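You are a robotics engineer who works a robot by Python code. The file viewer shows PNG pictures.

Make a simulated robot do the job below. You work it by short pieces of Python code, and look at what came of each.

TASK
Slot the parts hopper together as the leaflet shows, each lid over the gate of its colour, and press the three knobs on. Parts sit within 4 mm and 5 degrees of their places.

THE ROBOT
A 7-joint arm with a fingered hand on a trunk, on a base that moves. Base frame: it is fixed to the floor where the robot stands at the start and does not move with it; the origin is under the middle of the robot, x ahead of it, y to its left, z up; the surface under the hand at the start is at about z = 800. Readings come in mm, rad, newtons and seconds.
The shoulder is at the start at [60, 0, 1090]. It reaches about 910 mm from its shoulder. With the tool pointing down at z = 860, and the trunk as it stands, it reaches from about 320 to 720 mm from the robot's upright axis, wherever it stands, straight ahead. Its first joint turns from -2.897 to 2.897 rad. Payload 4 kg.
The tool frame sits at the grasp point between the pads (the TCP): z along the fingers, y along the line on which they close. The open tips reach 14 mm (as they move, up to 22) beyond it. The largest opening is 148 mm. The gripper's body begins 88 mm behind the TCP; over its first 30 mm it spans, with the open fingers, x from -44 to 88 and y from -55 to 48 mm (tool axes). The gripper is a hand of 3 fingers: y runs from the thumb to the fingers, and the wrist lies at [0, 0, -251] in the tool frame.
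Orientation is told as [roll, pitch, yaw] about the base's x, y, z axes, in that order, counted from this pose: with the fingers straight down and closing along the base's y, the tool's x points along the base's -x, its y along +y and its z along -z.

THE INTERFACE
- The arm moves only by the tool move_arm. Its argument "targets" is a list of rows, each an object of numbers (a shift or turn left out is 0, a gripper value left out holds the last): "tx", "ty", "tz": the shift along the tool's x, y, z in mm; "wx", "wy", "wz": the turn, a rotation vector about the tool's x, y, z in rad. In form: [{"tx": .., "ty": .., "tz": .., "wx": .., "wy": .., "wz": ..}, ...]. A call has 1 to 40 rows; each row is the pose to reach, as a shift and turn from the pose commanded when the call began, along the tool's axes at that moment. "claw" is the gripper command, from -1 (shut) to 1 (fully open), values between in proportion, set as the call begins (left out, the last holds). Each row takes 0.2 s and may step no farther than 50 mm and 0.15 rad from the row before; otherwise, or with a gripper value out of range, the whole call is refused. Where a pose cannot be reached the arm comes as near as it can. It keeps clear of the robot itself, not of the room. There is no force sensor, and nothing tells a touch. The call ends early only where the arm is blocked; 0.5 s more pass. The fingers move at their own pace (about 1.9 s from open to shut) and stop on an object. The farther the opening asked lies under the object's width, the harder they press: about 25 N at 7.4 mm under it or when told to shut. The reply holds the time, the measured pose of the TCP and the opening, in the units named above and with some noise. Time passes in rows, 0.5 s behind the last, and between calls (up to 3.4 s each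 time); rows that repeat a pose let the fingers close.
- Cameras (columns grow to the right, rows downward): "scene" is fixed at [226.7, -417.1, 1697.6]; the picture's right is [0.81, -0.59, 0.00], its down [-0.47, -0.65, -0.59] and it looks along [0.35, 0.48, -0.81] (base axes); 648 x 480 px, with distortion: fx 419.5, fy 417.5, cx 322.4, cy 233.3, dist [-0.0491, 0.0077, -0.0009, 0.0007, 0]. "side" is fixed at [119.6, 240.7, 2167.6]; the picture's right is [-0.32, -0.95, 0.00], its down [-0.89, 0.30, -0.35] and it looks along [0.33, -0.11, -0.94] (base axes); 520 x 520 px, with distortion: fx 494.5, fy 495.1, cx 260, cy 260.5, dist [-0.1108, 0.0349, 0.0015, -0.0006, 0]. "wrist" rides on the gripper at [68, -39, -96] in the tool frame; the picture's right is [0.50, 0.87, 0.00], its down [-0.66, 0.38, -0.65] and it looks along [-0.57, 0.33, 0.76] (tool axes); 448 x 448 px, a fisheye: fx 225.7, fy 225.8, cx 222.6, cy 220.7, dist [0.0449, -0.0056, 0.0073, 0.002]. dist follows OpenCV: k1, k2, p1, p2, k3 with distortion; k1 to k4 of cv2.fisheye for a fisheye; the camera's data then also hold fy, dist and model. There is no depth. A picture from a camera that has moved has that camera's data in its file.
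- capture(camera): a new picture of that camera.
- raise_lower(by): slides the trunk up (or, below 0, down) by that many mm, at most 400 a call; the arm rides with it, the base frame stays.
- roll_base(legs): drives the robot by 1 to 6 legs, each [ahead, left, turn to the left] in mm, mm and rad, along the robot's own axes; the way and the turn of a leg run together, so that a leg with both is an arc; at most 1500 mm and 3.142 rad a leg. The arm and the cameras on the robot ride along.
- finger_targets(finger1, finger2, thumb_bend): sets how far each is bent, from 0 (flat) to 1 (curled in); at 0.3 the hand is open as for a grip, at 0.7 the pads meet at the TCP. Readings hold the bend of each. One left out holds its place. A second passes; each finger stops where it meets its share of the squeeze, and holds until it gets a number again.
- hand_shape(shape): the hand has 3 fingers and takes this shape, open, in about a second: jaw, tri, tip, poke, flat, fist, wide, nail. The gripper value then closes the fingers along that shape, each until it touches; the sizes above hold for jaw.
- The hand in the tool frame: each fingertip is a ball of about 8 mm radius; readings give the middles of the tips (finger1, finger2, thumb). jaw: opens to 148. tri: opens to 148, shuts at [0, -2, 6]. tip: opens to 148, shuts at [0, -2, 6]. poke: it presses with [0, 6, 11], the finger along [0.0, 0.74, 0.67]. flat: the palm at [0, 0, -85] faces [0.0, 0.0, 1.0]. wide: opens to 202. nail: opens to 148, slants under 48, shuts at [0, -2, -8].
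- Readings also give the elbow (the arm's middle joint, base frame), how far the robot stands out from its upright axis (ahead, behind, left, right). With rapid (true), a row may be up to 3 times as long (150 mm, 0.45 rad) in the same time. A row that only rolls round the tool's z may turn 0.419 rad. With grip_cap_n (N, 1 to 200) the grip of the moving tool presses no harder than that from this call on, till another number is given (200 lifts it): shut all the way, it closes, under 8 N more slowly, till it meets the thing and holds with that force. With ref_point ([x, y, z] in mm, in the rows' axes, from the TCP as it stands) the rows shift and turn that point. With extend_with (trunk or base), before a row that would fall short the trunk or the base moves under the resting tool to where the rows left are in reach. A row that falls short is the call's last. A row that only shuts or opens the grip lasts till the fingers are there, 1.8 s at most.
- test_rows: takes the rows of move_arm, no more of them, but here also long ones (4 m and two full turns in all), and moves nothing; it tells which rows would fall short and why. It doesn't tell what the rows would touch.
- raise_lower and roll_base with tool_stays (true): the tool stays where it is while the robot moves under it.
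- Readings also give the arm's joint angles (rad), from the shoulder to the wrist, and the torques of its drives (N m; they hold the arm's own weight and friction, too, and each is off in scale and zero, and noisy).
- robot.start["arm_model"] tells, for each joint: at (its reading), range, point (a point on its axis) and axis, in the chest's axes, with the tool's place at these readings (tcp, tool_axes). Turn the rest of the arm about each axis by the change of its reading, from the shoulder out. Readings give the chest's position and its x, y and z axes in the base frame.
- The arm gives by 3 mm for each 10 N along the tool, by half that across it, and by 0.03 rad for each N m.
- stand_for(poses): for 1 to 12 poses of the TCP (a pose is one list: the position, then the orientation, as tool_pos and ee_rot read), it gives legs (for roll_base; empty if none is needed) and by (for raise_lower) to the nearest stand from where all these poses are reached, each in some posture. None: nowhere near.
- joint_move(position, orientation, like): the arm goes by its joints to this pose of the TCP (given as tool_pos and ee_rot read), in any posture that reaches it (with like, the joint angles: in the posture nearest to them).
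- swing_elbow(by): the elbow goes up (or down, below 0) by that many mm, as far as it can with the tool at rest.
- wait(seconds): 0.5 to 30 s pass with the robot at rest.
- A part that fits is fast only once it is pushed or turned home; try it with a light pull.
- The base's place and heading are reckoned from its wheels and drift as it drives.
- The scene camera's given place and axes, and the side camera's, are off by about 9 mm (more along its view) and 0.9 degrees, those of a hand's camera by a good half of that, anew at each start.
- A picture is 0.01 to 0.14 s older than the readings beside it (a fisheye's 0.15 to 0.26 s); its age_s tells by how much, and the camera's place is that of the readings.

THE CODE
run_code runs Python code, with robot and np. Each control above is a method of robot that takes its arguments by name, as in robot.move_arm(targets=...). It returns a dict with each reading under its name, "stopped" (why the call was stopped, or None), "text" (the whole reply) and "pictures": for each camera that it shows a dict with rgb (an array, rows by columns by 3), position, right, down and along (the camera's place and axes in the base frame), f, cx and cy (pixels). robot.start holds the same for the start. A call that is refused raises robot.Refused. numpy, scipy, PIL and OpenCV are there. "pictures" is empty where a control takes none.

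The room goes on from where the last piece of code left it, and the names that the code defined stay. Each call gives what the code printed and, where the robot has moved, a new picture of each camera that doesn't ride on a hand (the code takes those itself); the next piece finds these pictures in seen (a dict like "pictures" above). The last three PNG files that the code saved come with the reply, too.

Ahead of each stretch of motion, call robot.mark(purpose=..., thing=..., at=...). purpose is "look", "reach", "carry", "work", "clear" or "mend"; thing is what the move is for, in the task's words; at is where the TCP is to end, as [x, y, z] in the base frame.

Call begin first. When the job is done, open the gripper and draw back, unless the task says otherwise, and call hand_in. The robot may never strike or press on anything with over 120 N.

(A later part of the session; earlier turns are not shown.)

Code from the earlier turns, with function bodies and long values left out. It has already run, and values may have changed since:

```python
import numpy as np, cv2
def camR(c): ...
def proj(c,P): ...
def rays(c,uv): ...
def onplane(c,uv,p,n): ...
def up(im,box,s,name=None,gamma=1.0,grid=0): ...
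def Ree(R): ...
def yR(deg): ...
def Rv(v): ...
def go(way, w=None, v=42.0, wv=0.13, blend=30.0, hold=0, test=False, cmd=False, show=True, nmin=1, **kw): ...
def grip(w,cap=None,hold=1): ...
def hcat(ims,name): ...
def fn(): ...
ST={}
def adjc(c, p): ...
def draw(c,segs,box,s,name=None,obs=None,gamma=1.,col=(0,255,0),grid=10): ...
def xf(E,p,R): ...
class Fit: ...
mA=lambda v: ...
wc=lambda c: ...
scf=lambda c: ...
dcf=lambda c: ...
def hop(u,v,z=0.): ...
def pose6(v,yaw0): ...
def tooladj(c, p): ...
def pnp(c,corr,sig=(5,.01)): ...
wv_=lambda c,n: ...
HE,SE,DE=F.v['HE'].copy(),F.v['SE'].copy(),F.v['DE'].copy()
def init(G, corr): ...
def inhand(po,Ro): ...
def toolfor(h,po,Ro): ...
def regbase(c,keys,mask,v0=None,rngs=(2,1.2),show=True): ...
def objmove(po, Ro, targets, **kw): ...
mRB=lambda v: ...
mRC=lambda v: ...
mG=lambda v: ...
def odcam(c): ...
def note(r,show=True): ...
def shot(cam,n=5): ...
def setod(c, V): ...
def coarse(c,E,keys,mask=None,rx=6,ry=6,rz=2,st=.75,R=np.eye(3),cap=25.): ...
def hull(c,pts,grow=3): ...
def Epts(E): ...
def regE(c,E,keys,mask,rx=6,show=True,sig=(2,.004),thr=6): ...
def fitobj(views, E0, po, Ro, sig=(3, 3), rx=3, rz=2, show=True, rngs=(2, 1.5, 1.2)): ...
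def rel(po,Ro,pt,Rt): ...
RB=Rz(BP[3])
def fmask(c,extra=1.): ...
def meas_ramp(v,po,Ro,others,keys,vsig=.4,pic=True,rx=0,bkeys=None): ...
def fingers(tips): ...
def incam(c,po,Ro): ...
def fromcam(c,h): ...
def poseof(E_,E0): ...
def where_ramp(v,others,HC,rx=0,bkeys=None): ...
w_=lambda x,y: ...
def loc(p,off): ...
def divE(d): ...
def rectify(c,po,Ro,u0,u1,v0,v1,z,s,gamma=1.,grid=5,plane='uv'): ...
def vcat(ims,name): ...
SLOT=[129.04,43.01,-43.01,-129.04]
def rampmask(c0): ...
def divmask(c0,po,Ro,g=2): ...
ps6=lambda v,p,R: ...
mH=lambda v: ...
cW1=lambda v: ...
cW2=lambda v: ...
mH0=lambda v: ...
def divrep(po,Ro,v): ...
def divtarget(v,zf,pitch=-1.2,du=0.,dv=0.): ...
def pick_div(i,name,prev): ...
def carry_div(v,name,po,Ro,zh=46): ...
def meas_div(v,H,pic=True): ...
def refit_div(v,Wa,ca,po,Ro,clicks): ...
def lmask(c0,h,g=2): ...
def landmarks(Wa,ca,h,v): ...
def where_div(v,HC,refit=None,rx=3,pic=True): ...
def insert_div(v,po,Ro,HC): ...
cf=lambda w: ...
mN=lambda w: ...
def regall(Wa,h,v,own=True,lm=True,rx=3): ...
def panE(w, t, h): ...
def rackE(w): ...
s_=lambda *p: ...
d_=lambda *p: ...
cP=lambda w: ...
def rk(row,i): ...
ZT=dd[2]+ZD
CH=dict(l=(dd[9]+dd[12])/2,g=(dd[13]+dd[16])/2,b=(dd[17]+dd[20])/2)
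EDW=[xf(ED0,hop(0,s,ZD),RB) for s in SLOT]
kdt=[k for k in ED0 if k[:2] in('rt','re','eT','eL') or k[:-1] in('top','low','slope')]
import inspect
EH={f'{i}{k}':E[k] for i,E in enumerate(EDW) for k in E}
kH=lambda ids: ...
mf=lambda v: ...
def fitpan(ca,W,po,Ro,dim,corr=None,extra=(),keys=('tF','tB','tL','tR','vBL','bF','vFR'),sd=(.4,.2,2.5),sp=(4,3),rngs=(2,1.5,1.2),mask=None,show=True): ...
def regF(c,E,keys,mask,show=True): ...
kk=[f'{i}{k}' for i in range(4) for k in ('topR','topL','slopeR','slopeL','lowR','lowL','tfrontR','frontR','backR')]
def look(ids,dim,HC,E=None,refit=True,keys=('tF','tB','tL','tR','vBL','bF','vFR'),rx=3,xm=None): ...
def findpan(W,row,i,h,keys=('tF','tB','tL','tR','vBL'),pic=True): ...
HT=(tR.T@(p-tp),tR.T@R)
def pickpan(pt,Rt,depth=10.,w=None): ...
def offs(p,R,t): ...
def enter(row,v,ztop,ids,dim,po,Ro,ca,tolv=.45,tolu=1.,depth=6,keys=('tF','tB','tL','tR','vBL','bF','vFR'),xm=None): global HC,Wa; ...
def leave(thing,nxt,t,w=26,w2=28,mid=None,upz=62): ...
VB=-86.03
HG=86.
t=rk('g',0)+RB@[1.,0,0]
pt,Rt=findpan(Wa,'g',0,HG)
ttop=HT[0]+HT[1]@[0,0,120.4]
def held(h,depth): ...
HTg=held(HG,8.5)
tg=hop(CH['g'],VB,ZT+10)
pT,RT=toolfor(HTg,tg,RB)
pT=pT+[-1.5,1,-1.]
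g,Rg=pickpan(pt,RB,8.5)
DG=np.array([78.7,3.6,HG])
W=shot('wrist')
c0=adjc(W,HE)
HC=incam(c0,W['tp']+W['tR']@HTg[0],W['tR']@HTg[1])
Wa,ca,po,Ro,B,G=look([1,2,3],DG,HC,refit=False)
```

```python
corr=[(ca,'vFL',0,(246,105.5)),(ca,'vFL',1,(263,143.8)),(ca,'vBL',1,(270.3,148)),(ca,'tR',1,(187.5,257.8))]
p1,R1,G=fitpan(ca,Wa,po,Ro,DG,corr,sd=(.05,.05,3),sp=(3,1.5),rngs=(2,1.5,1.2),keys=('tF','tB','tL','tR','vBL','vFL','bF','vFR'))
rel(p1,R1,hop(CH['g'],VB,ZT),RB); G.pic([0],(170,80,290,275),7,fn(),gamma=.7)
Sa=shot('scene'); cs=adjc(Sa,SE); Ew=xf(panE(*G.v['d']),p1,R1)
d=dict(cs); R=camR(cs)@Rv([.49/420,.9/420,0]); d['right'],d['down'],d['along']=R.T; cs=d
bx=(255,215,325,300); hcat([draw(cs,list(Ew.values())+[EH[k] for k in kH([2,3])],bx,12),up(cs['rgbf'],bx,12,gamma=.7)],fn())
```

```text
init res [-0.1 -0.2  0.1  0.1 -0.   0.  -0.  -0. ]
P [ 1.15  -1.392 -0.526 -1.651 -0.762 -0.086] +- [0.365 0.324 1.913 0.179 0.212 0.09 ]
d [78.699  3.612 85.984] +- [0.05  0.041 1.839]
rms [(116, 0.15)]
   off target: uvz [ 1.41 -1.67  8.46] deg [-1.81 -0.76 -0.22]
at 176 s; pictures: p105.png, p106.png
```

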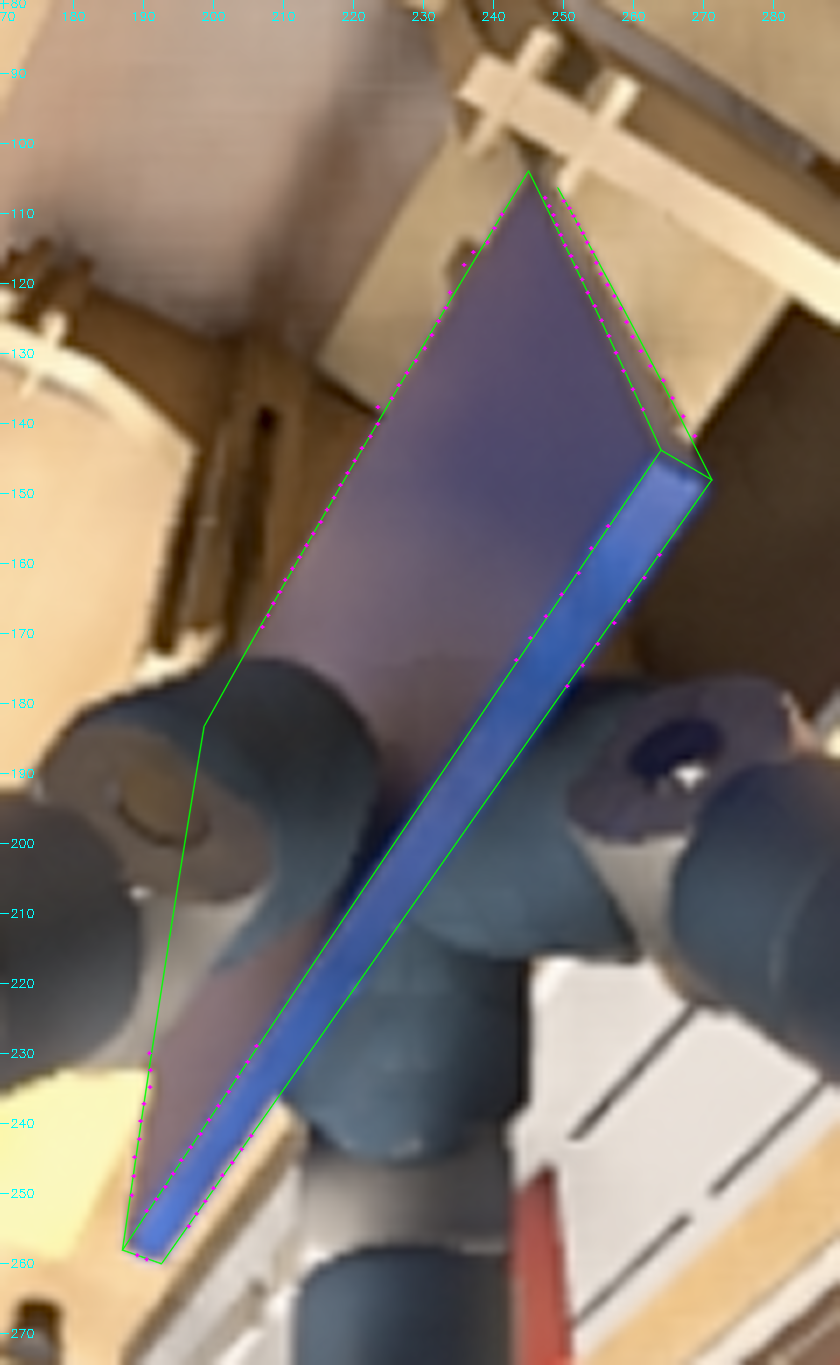

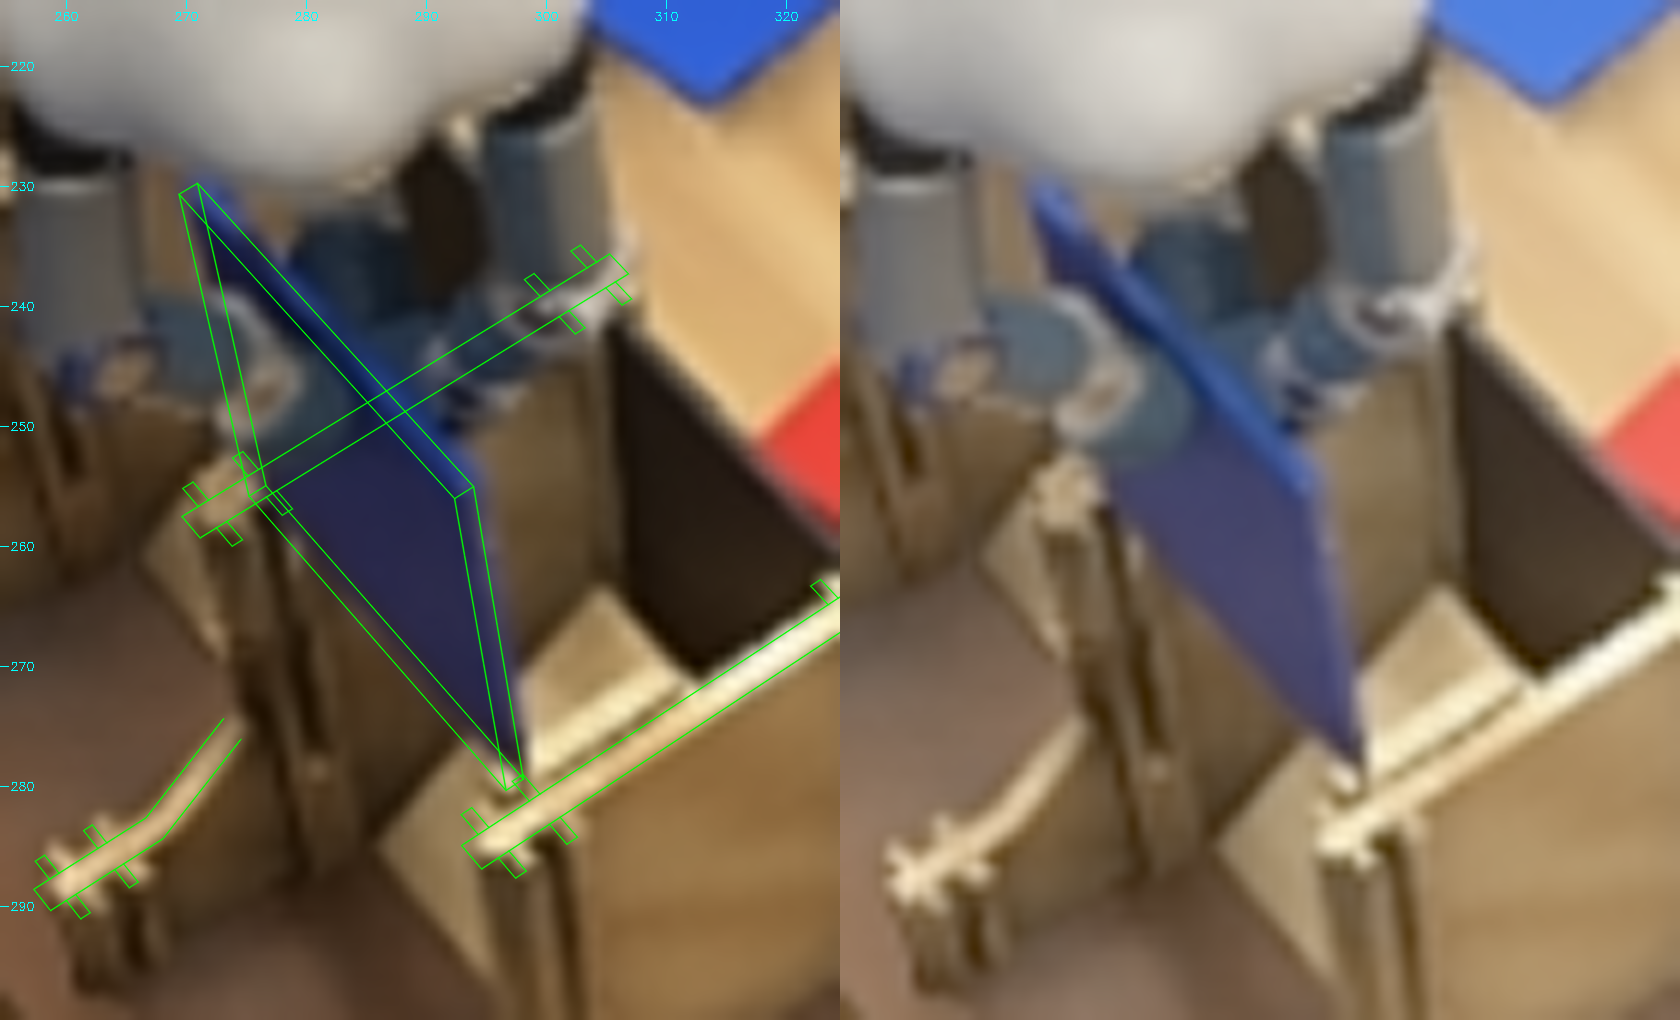

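```python
def handmask(c,W,g=2):
    m=np.zeros(c['rgbf'].shape[:2],np.uint8); tp,tR=W['tp'],W['tR']
    for J in fingers(W['tips']):
        for (a,b,r) in((J[0],J[1],13),(J[1],J[2],12),(J[2],J[3],11)):
            for t in np.linspace(0,1,10):
                p=tp+tR@(a+t*(b-a)); q=proj(c,p)[0]; cv2.circle(m,(int(round(q[0])),int(round(q[1]))),int(r*c['f']/np.linalg.norm(p-c['position'])+g),1,-1)
    P=np.array([[x,y,z] for x in(-55,90) for y in(-60,55) for z in(-88,-400)]); return m|hull(c,P@tR.T+tp,g)
cs=adjc(Sa,SE); hm=handmask(cs,Wa,1)
cs1,B=regF(cs,EH,kk,hull(cs,Epts(Ew),2)|hm); print(B.v['V']*420)
p2,R2,G=fitpan(ca,Wa,p1,R1,DG,None,extra=[(cs1,['bF','vBR'],np.zeros_like(hm),.5)],sd=(.05,.05,3),sp=(3,1.5),keys=('tF','tB','tL','tR','vBL','vFL','bF','vFR'))
rel(p2,R2,hop(CH['g'],VB,ZT),RB); G.pic([1],bx,12,fn(),alledges=True); up(ca['rgbf'],(235,95,285,165),18,fn(),gamma=.7)
```

```text
V [0.001 0.002] +- [0. 0.]
rms [(129, 0.28)]
[0.35 0.81]
P [-0.137  0.059  1.064  0.002  0.082  0.013] +- [0.298 0.248 1.674 0.169 0.192 0.087]
d [78.696  3.616 84.959] +- [0.05  0.04  1.606]
rms [(116, 0.16), (19, 1.04)]
   off target: uvz [ 1.26 -1.58  9.52] deg [-1.81 -0.68 -0.21]
at 176 s; pictures: p107.png, p108.png
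```

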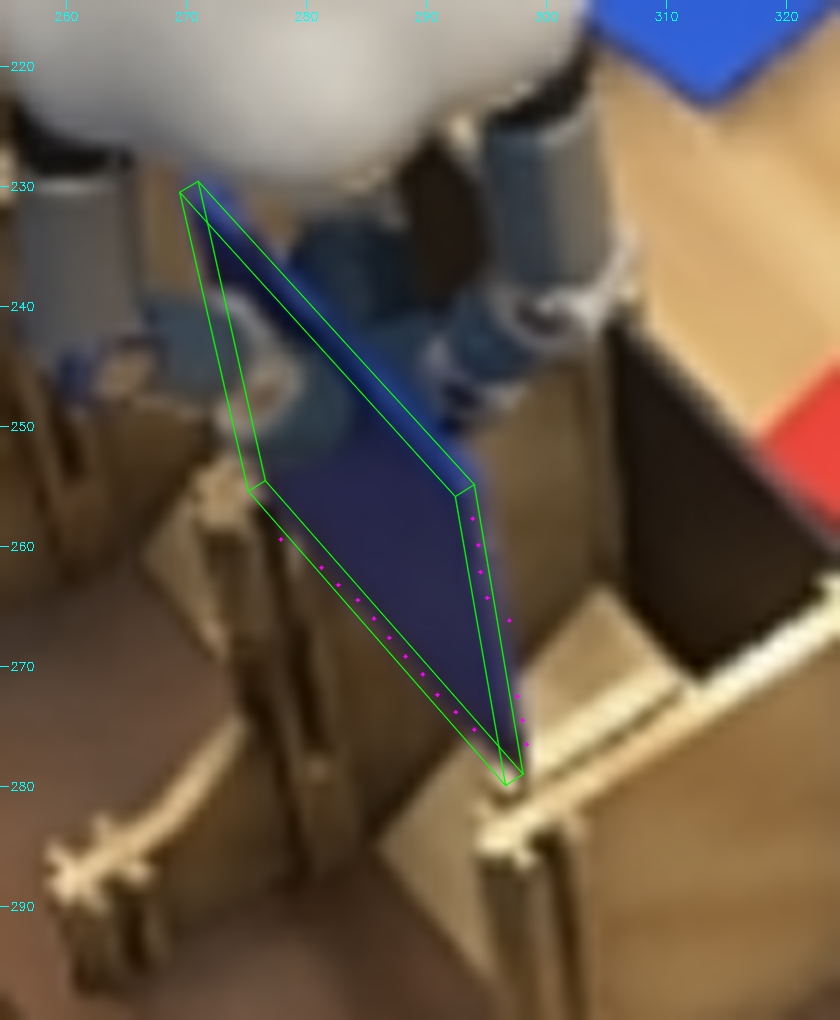

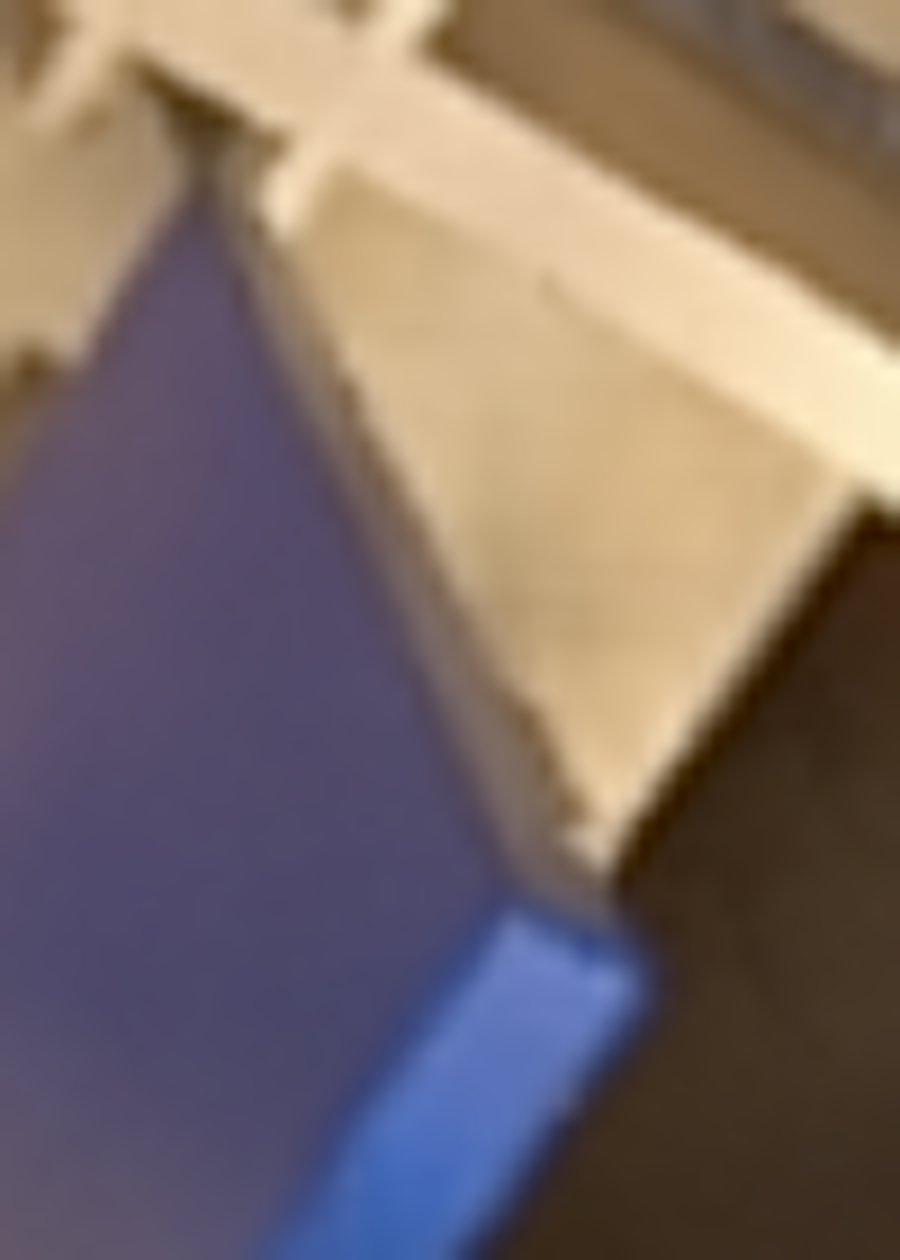

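```python
DG=np.array([78.7,3.6,85.5]); KG=('tF','tB','tL','tR','vBL','vFL','bF','vFR')
p2,R2,G=fitpan(ca,Wa,p1,R1,DG,None,sd=(.02,.05,.02),sp=(3,1.5),keys=KG)
ca,po,Ro,ok=enter('g',VB,ZT,[1,2,3],DG,p2,R2,ca,keys=KG)
draw(ca,[EH[k] for k in kH([1,2,3])]+list(xf(panE(*DG),po,Ro).values()),(180,70,290,200),8,fn(),gamma=.8)
```

```text
P [-0.068  0.02   0.468  0.004  0.049 -0.004] +- [0.08  0.158 0.24  0.131 0.054 0.076]
d [78.7    3.616 85.5  ] +- [0.02  0.041 0.02 ]
rms [(115, 0.16)]
t 177.3 p [ 433.86   16.87 1027.76] rpy [ -0.87   1.34 -89.73] w 3.6 tips [[6.3, 5.4, 4.0], [-4.0, 4.9, 5.1], [-0.1, -9.7, 5.6]] 
  q [-0.738, 0.126, -0.6, 2.248, 0.133, 0.805, 0.044] tq [0.21, -7.65, -0.8, -5.8, 0.01, -0.01, 0.05] base [58.3, -47.2, -0.001] chest z 1149.2  
V [ 1.544 -2.551 -0.216 -0.002  0.     0.   ] +- [0.158 0.098 0.087 0.001 0.001 0.001]
rms [(377, 0.15)]
P [ 0.068  0.279 -0.003  0.424 -0.042  0.063] +- [0.077 0.156 0.236 0.133 0.055 0.078]
d [78.7   3.58 85.5 ] +- [0.02  0.041 0.02 ]
rms [(115, 0.25)]
   off target: uvz [-0.43  0.33  2.77] deg [ 0.44 -0.12  0.2 ]
t 178.7 p [ 435.37   16.5  1018.57] rpy [ -1.05   0.88 -89.72] w 3.6 tips [[6.3, 5.4, 4.0], [-4.0, 4.9, 5.1], [-0.1, -9.7, 5.6]] 
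  q [-0.733, 0.154, -0.593, 2.253, 0.147, 0.782, 0.035] tq [0.2, -8.18, -0.68, -5.39, 0.03, 0.06, 0.01] base [58.3, -47.2, -0.001] chest z 1149.2  
V [ 0.548 -1.463  0.506 -0.001  0.001 -0.002] +- [0.151 0.094 0.082 0.001 0.001 0.001]
rms [(360, 0.15)]
P [-0.012  0.108  0.002  0.152  0.021 -0.03 ] +- [0.077 0.17  0.238 0.136 0.058 0.087]
d [78.7    3.608 85.5  ] +- [0.02  0.042 0.02 ]
rms [(115, 0.17)]
   off target: uvz [-0.19  0.64 -5.7 ] deg [0.21 0.12 0.02]
at 179 s; pictures: scene, side, p109.png
```

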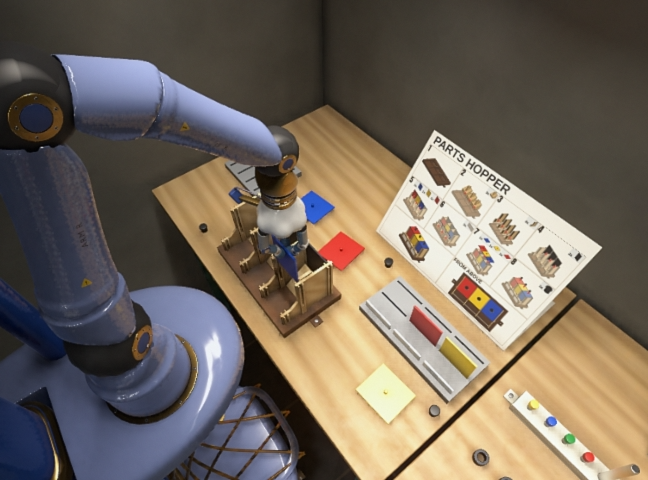

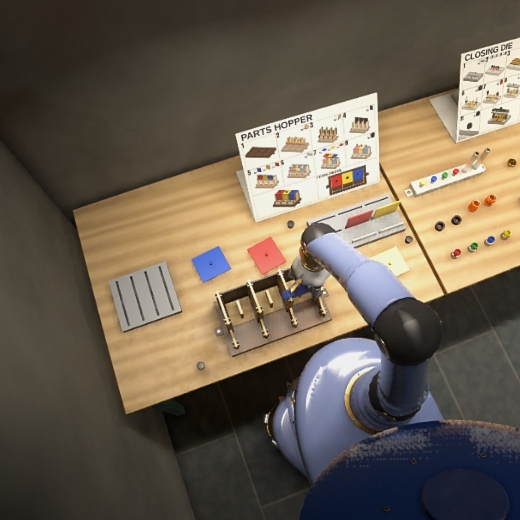

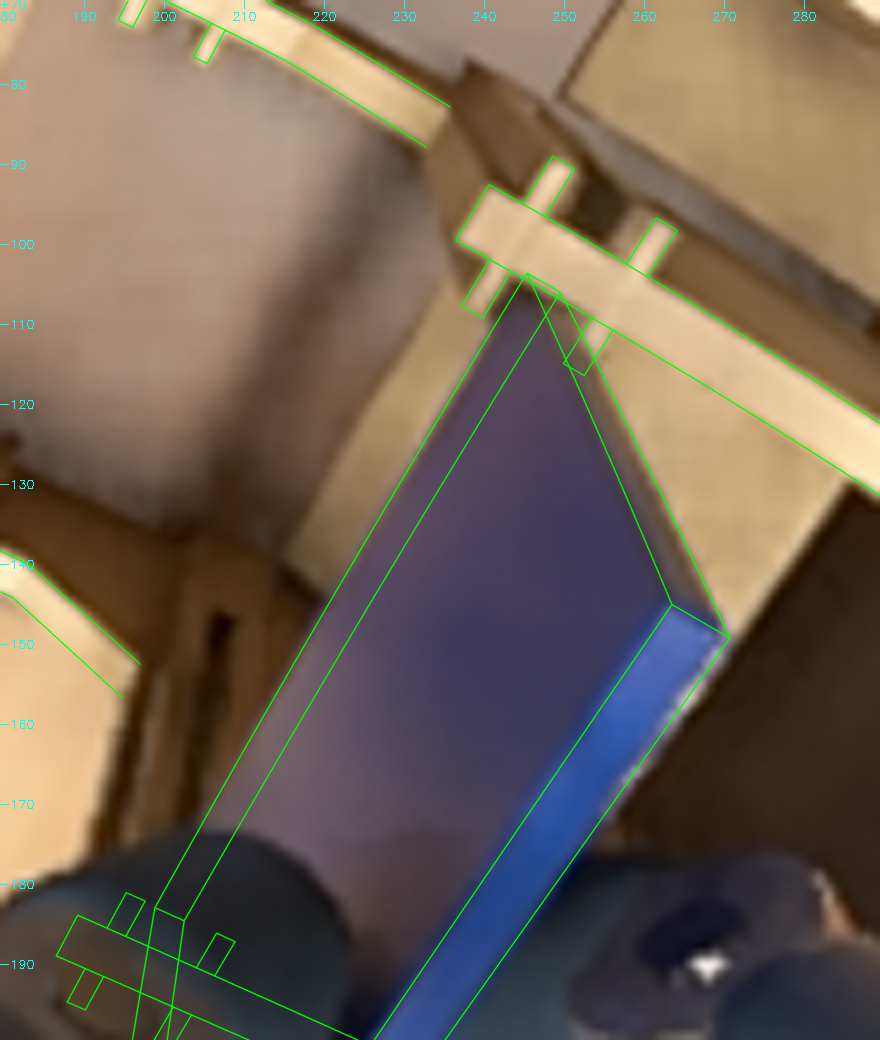

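```python
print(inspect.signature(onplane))
o=ca['position']; r=rays(ca,np.array([[207.2,146.3]]))[0]; n=RB[:,1]
for vv in (SLOT[3]+2.9,SLOT[3]+7.9):
    P=o+r*((hop(0,vv)-o)@n)/(r@n); print(RB.T@(P-hop(0,0)))
robot.mark(purpose='work',thing='blue gate',at=[float(x) for x in hop(CH['g'],VB,108)])
HC=incam(ca,po,Ro)
objmove(po,Ro,[(hop(CH['g'],VB,32.),RB)],v=12,hold=1)
Wa,ca,p1,R1,B,G=look([2,3],DG,HC,keys=('tF','tB','tL','tR'))
rel(p1,R1,hop(CH['g'],VB,0),RB); print('rigid',fromcam(ca,HC)[0]-p1)
draw(ca,[EH[k] for k in kH([2,3])]+list(xf(panE(*DG),p1,R1).values()),(150,70,380,310),5,fn(),gamma=.7)
```

```text
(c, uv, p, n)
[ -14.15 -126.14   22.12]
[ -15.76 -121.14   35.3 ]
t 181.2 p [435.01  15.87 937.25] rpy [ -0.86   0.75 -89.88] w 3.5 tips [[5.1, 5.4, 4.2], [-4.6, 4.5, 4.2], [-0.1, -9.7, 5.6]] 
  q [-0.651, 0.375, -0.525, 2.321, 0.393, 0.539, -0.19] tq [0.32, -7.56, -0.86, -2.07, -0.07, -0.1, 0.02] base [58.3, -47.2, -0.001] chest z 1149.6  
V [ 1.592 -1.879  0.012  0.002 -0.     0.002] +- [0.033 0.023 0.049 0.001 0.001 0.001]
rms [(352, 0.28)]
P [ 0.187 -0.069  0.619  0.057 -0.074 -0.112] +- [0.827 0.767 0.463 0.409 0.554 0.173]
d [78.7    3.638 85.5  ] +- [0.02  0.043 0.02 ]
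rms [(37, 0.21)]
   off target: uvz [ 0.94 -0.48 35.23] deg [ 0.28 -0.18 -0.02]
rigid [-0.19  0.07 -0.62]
at 181 s; pictures: scene, side, p110.png
```

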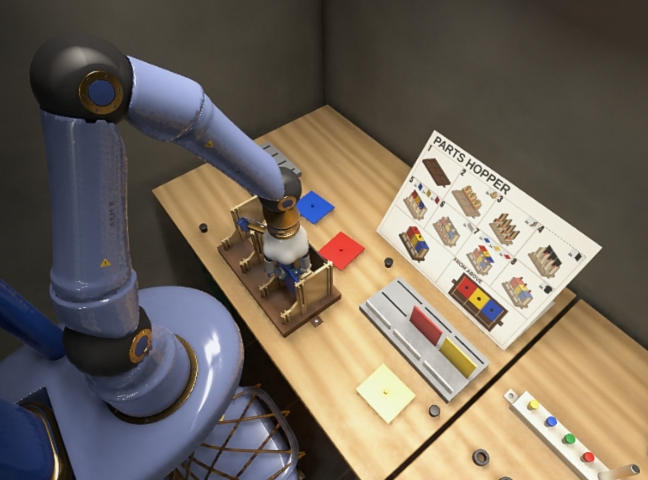

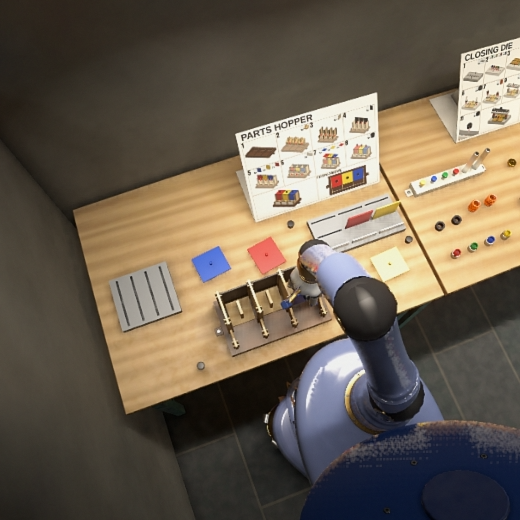

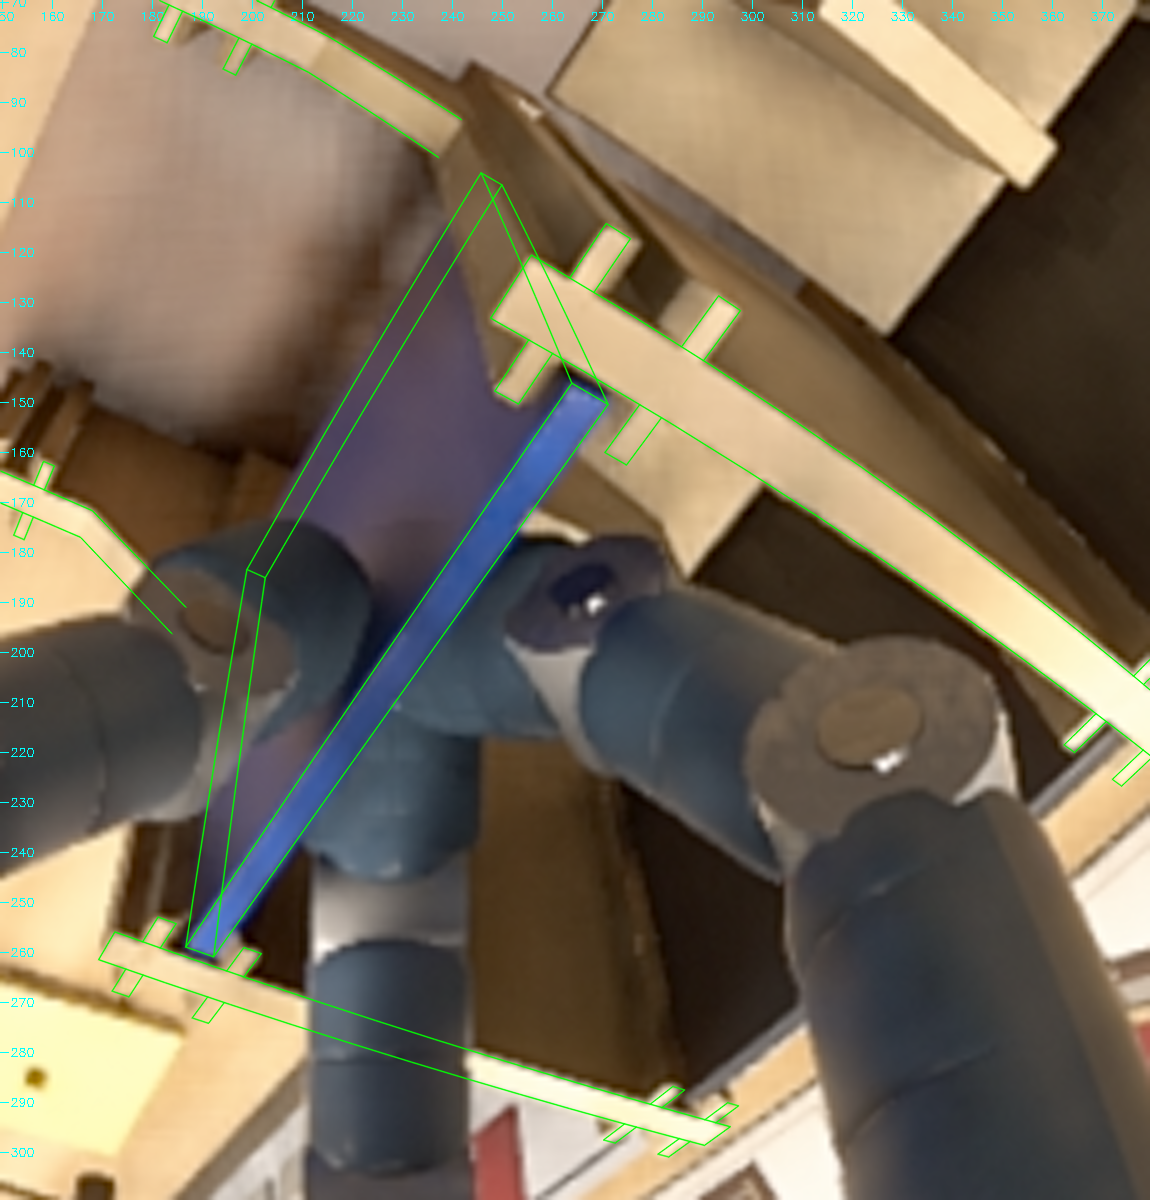

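```python
t=rk('g',1)+RB@[.5,0,0]
leave('blue gate','red gate',t,w=20,mid=t+[-45,70,90],upz=66)
Wa=shot('wrist'); pt,Rt=findpan(Wa,'g',1,HG); print(pt,ST['p'],ST['cp'])
```

```text
t 182.6 p [435.39  15.13 933.98] rpy [ -0.84   0.55 -89.74] w 19.5 tips [[14.7, 9.6, 5.2], [-15.2, 8.8, 4.8], [0.3, -17.7, 5.1]] 
  q [-0.646, 0.384, -0.518, 2.323, 0.4, 0.529, -0.197] tq [0.42, -11.05, -1.56, -3.97, -0.01, 0.11, 0.02] base [58.3, -47.1, -0.001] chest z 1149.2  
t 185.4 p [ 614.05 -229.47  919.03] rpy [ -0.2    0.11 -89.59] w 19.6 tips [[14.7, 9.6, 5.2], [-15.7, 9.2, 6.4], [0.3, -17.7, 5.1]] 
  q [0.021, 0.866, -0.508, 1.499, 0.49, 0.908, -0.693] tq [-0.32, -19.01, -3.31, -5.19, 0.05, 0.02, -0.02] base [58.3, -47.2, -0.001] chest z 1149.7  
P [-3.444 -0.676  0.869 -0.032 -0.24  -0.272] +- [0.139 0.23  0.474 0.266 0.503 0.117]
rms [(84, 0.15)]
[ 611.87 -229.19  894.22] [ 614.05 -229.47  919.03] [ 615.79 -228.41  919.35]
at 185 s; pictures: scene, side, p111.png
```

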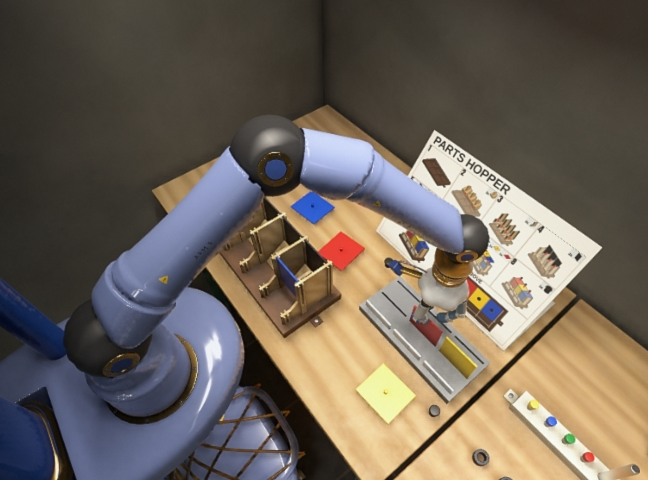

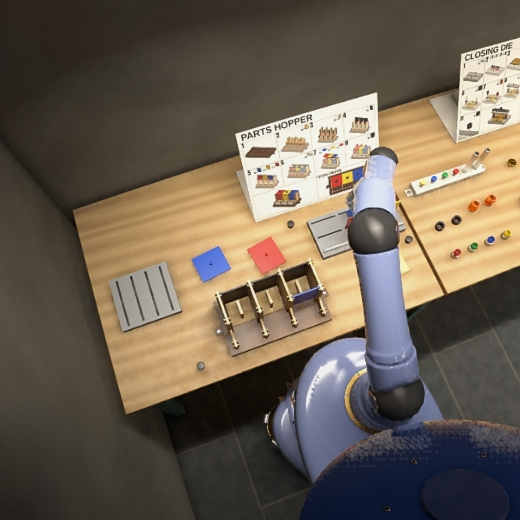

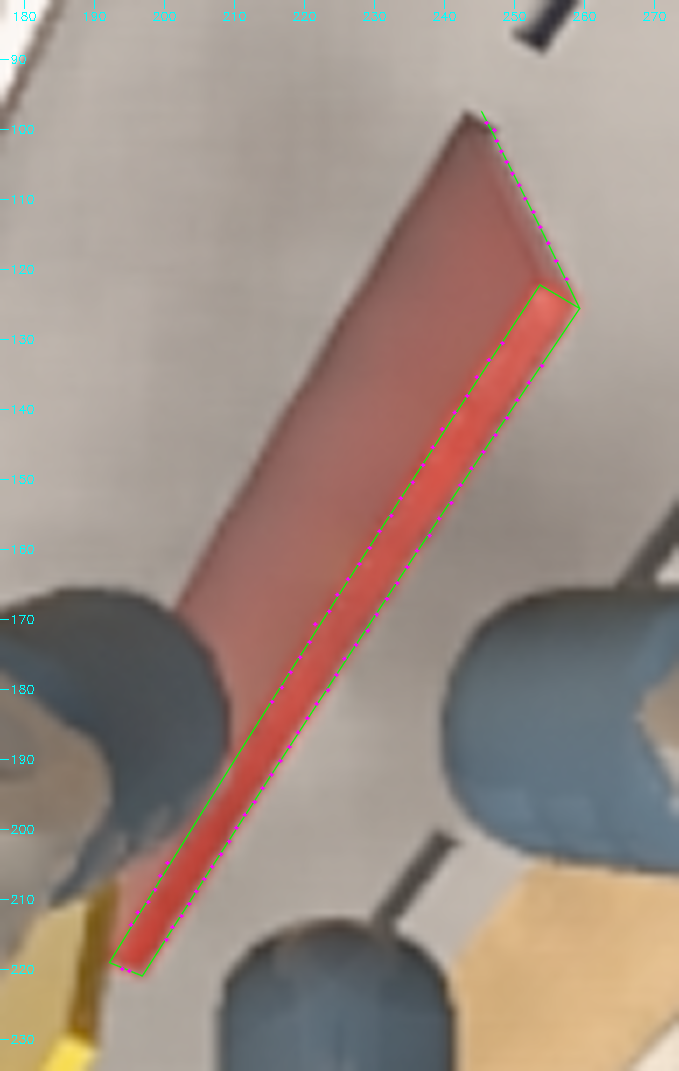

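```python
def pickpan(pt,Rt,depth=10.,w=None):
    Rg=Rt@HT[1].T; Rg=yR(np.degrees(Ree(Rg))[2]); g=pt+RB@[2.7,0,0]-[0,0,depth]
    go([(g+[0,0,18],Rg),(g,Rg)],v=12,blend=8,hold=0,w=w)
    grip(0); return g,Rg
def gate(thing,VB,ids):
    global HC,Wa
    g,Rg=pickpan(pt,RB,8.5,w=27)
    tg=hop(CH['g'],VB,ZT+10); pT,RT=toolfor(HTg,tg,RB); pT=pT+[-1.5,1,-1.]
    robot.mark(purpose='carry',thing=thing,at=[float(x) for x in pT])
    dv=(pT-g)[:2]; dv/=np.linalg.norm(dv)
    go([(g+[0,0,110],Rg),(np.r_[g[:2]+dv*75,pT[2]+14],Rg),(pT+np.r_[-dv*45,14],RT),(pT,RT)],v=38,blend=40,hold=2)
    W=shot('wrist'); c0=adjc(W,HE); HC=incam(c0,W['tp']+W['tR']@HTg[0],W['tR']@HTg[1])
    Wa,ca,po,Ro,B,G=look(ids,DG,HC,refit=False)
    p1,R1,G=fitpan(ca,Wa,po,Ro,DG,sd=(.02,.05,.02),sp=(2,1.5),rngs=(3,2,1.5,1.2),keys=KG)
    rel(p1,R1,hop(CH['g'],VB,ZT),RB)
    draw(ca,[EH[k] for k in kH(ids)]+list(xf(panE(*DG),p1,R1).values()),(160,60,320,275),6,fn(),gamma=.8)
    return ca,p1,R1
VB=86.03
ca,p1,R1=gate('red gate',VB,[0,1,2])
```

```text
t 186.9 p [ 616.08 -227.45  884.81] rpy [  0.19  -0.23 -90.04] w 27.5 tips [[18.6, 10.9, 6.1], [-17.3, 10.6, 6.6], [-0.6, -21.7, 6.0]] 
  q [0.035, 0.92, -0.478, 1.508, 0.515, 0.834, -0.698] tq [0.28, -19.0, -3.24, -4.97, -0.02, -0.01, 0.02] base [58.3, -47.2, -0.001] chest z 1149.7  
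t 188.2 p [ 616.02 -227.6   885.17] rpy [  0.21  -0.27 -90.03] w 4.1 tips [[10.3, 5.7, 6.6], [-8.4, 4.8, 6.9], [0.1, -12.1, 7.0]] 
  q [0.035, 0.92, -0.478, 1.508, 0.513, 0.834, -0.698] tq [0.22, -18.31, -2.87, -4.77, 0.06, 0.11, 0.02] base [58.3, -47.2, -0.001] chest z 1149.7  
t 192.5 p [ 430.08  186.69 1035.85] rpy [ -0.04   0.01 -90.09] w 3.5 tips [[5.2, 4.0, 3.8], [-5.3, 5.4, 5.4], [0.3, -9.1, 4.9]] 
  q [-1.045, 0.278, -0.469, 2.016, 0.162, 0.883, 0.49] tq [-0.02, -10.82, -1.03, -5.93, 0.07, 0.01, 0.06] base [58.3, -47.2, -0.001] chest z 1149.0  
V [ 1.706 -3.532  0.072  0.012  0.001 -0.002] +- [0.176 0.106 0.152 0.001 0.001 0.001]
rms [(292, 0.24)]
P [ 0.249 -0.616  0.671 -0.98  -0.251 -0.277] +- [0.089 0.159 0.243 0.131 0.06  0.081]
d [78.7    3.577 85.5  ] +- [0.02  0.041 0.02 ]
rms [(105, 0.23)]
   off target: uvz [ 0.76 -3.11 11.87] deg [ 0.13 -0.34 -0.54]
at 193 s; pictures: scene, side, p112.png
```

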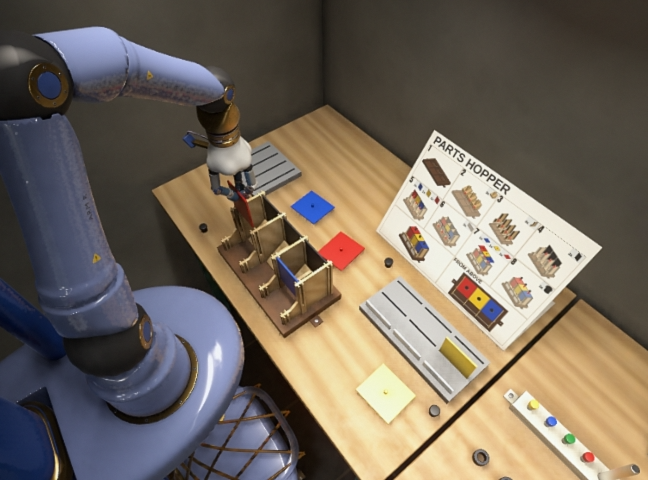

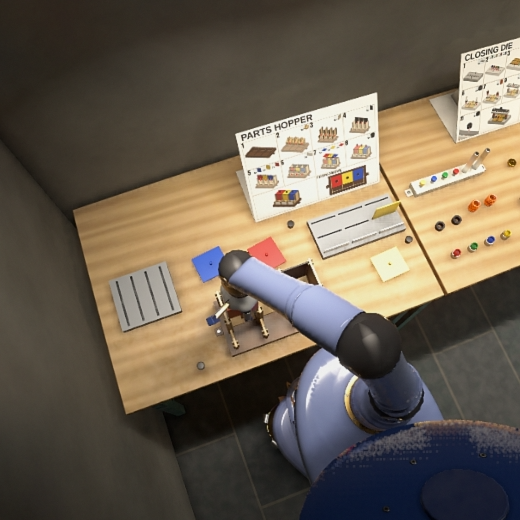

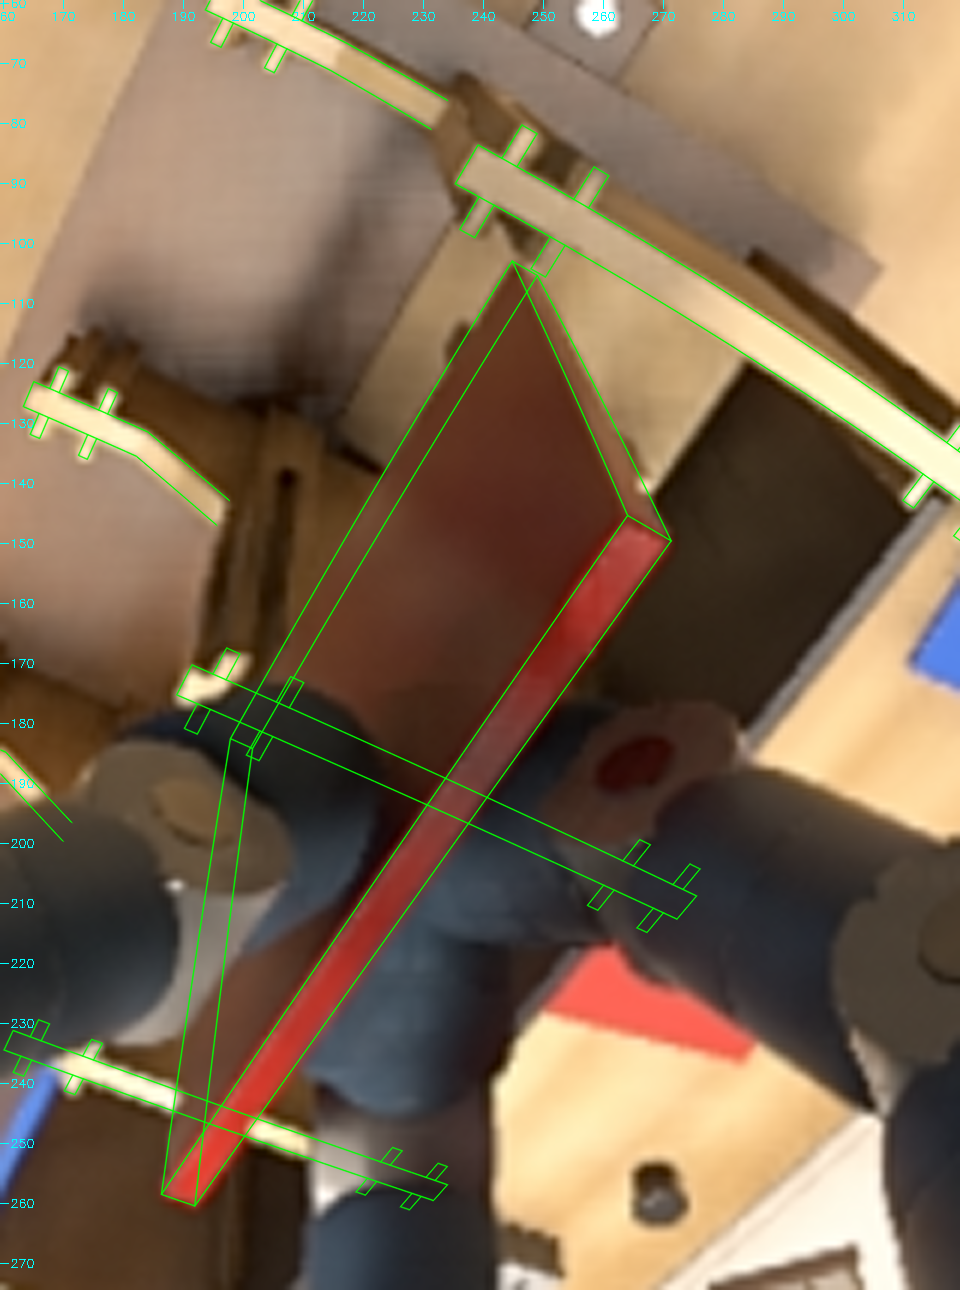

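```python
def regD(W,ids,mask,V0=None,show=True):
    # camera, and each divider's own lean and shift along its slot
    c0=adjc(W,HE); B=Fit(); B.add('V',np.zeros(6) if V0 is None else V0,[2]*3+[.005]*3); B.add('L',np.zeros(4),[.35]*4); B.add('U',np.zeros(4),[.3]*4)
    def mf(v):
        E={}
        for i in ids:
            o=hop(0,SLOT[i],-10); Q=RB@Rv([-np.radians(v['L'][i]),0,0])@RB.T
            for k in kdt: E[f'{i}{k}']=tuple(o+Q@(np.array(a)-o)+RB[:,0]*v['U'][i] for a in EDW[i][k])
        return E
    cf=lambda v:tooladj(c0,v['V']); B.see(cf,mf,kH(ids),mask=mask,thr=6); B.solve((2,1.5,1.2),show)
    print('top shift v',np.radians(B.v['L'])*132); return cf(B.v),B
m=hull(ca,Epts(xf(panE(*DG),p1,R1)),3)|fmask(Wa)
cb,B2=regD(Wa,[0,1,2],m,V0=np.array([1.7,-2.5,0,0.004,0,0]))
B2.pic([0],(130,40,360,260),6,fn())
```

```text
V [ 1.592 -2.775  0.344  0.009  0.001 -0.   ] +- [0.27  0.538 0.219 0.002 0.001 0.001]
L [ 0.246 -0.244 -0.     0.   ] +- [0.155 0.147 0.138 0.35 ]
U [-0.14   0.093  0.05   0.   ] +- [0.208 0.193 0.218 0.3  ]
rms [(293, 0.17)]
top shift v [ 0.57 -0.56 -0.    0.  ]
at 193 s; pictures: p113.png
```

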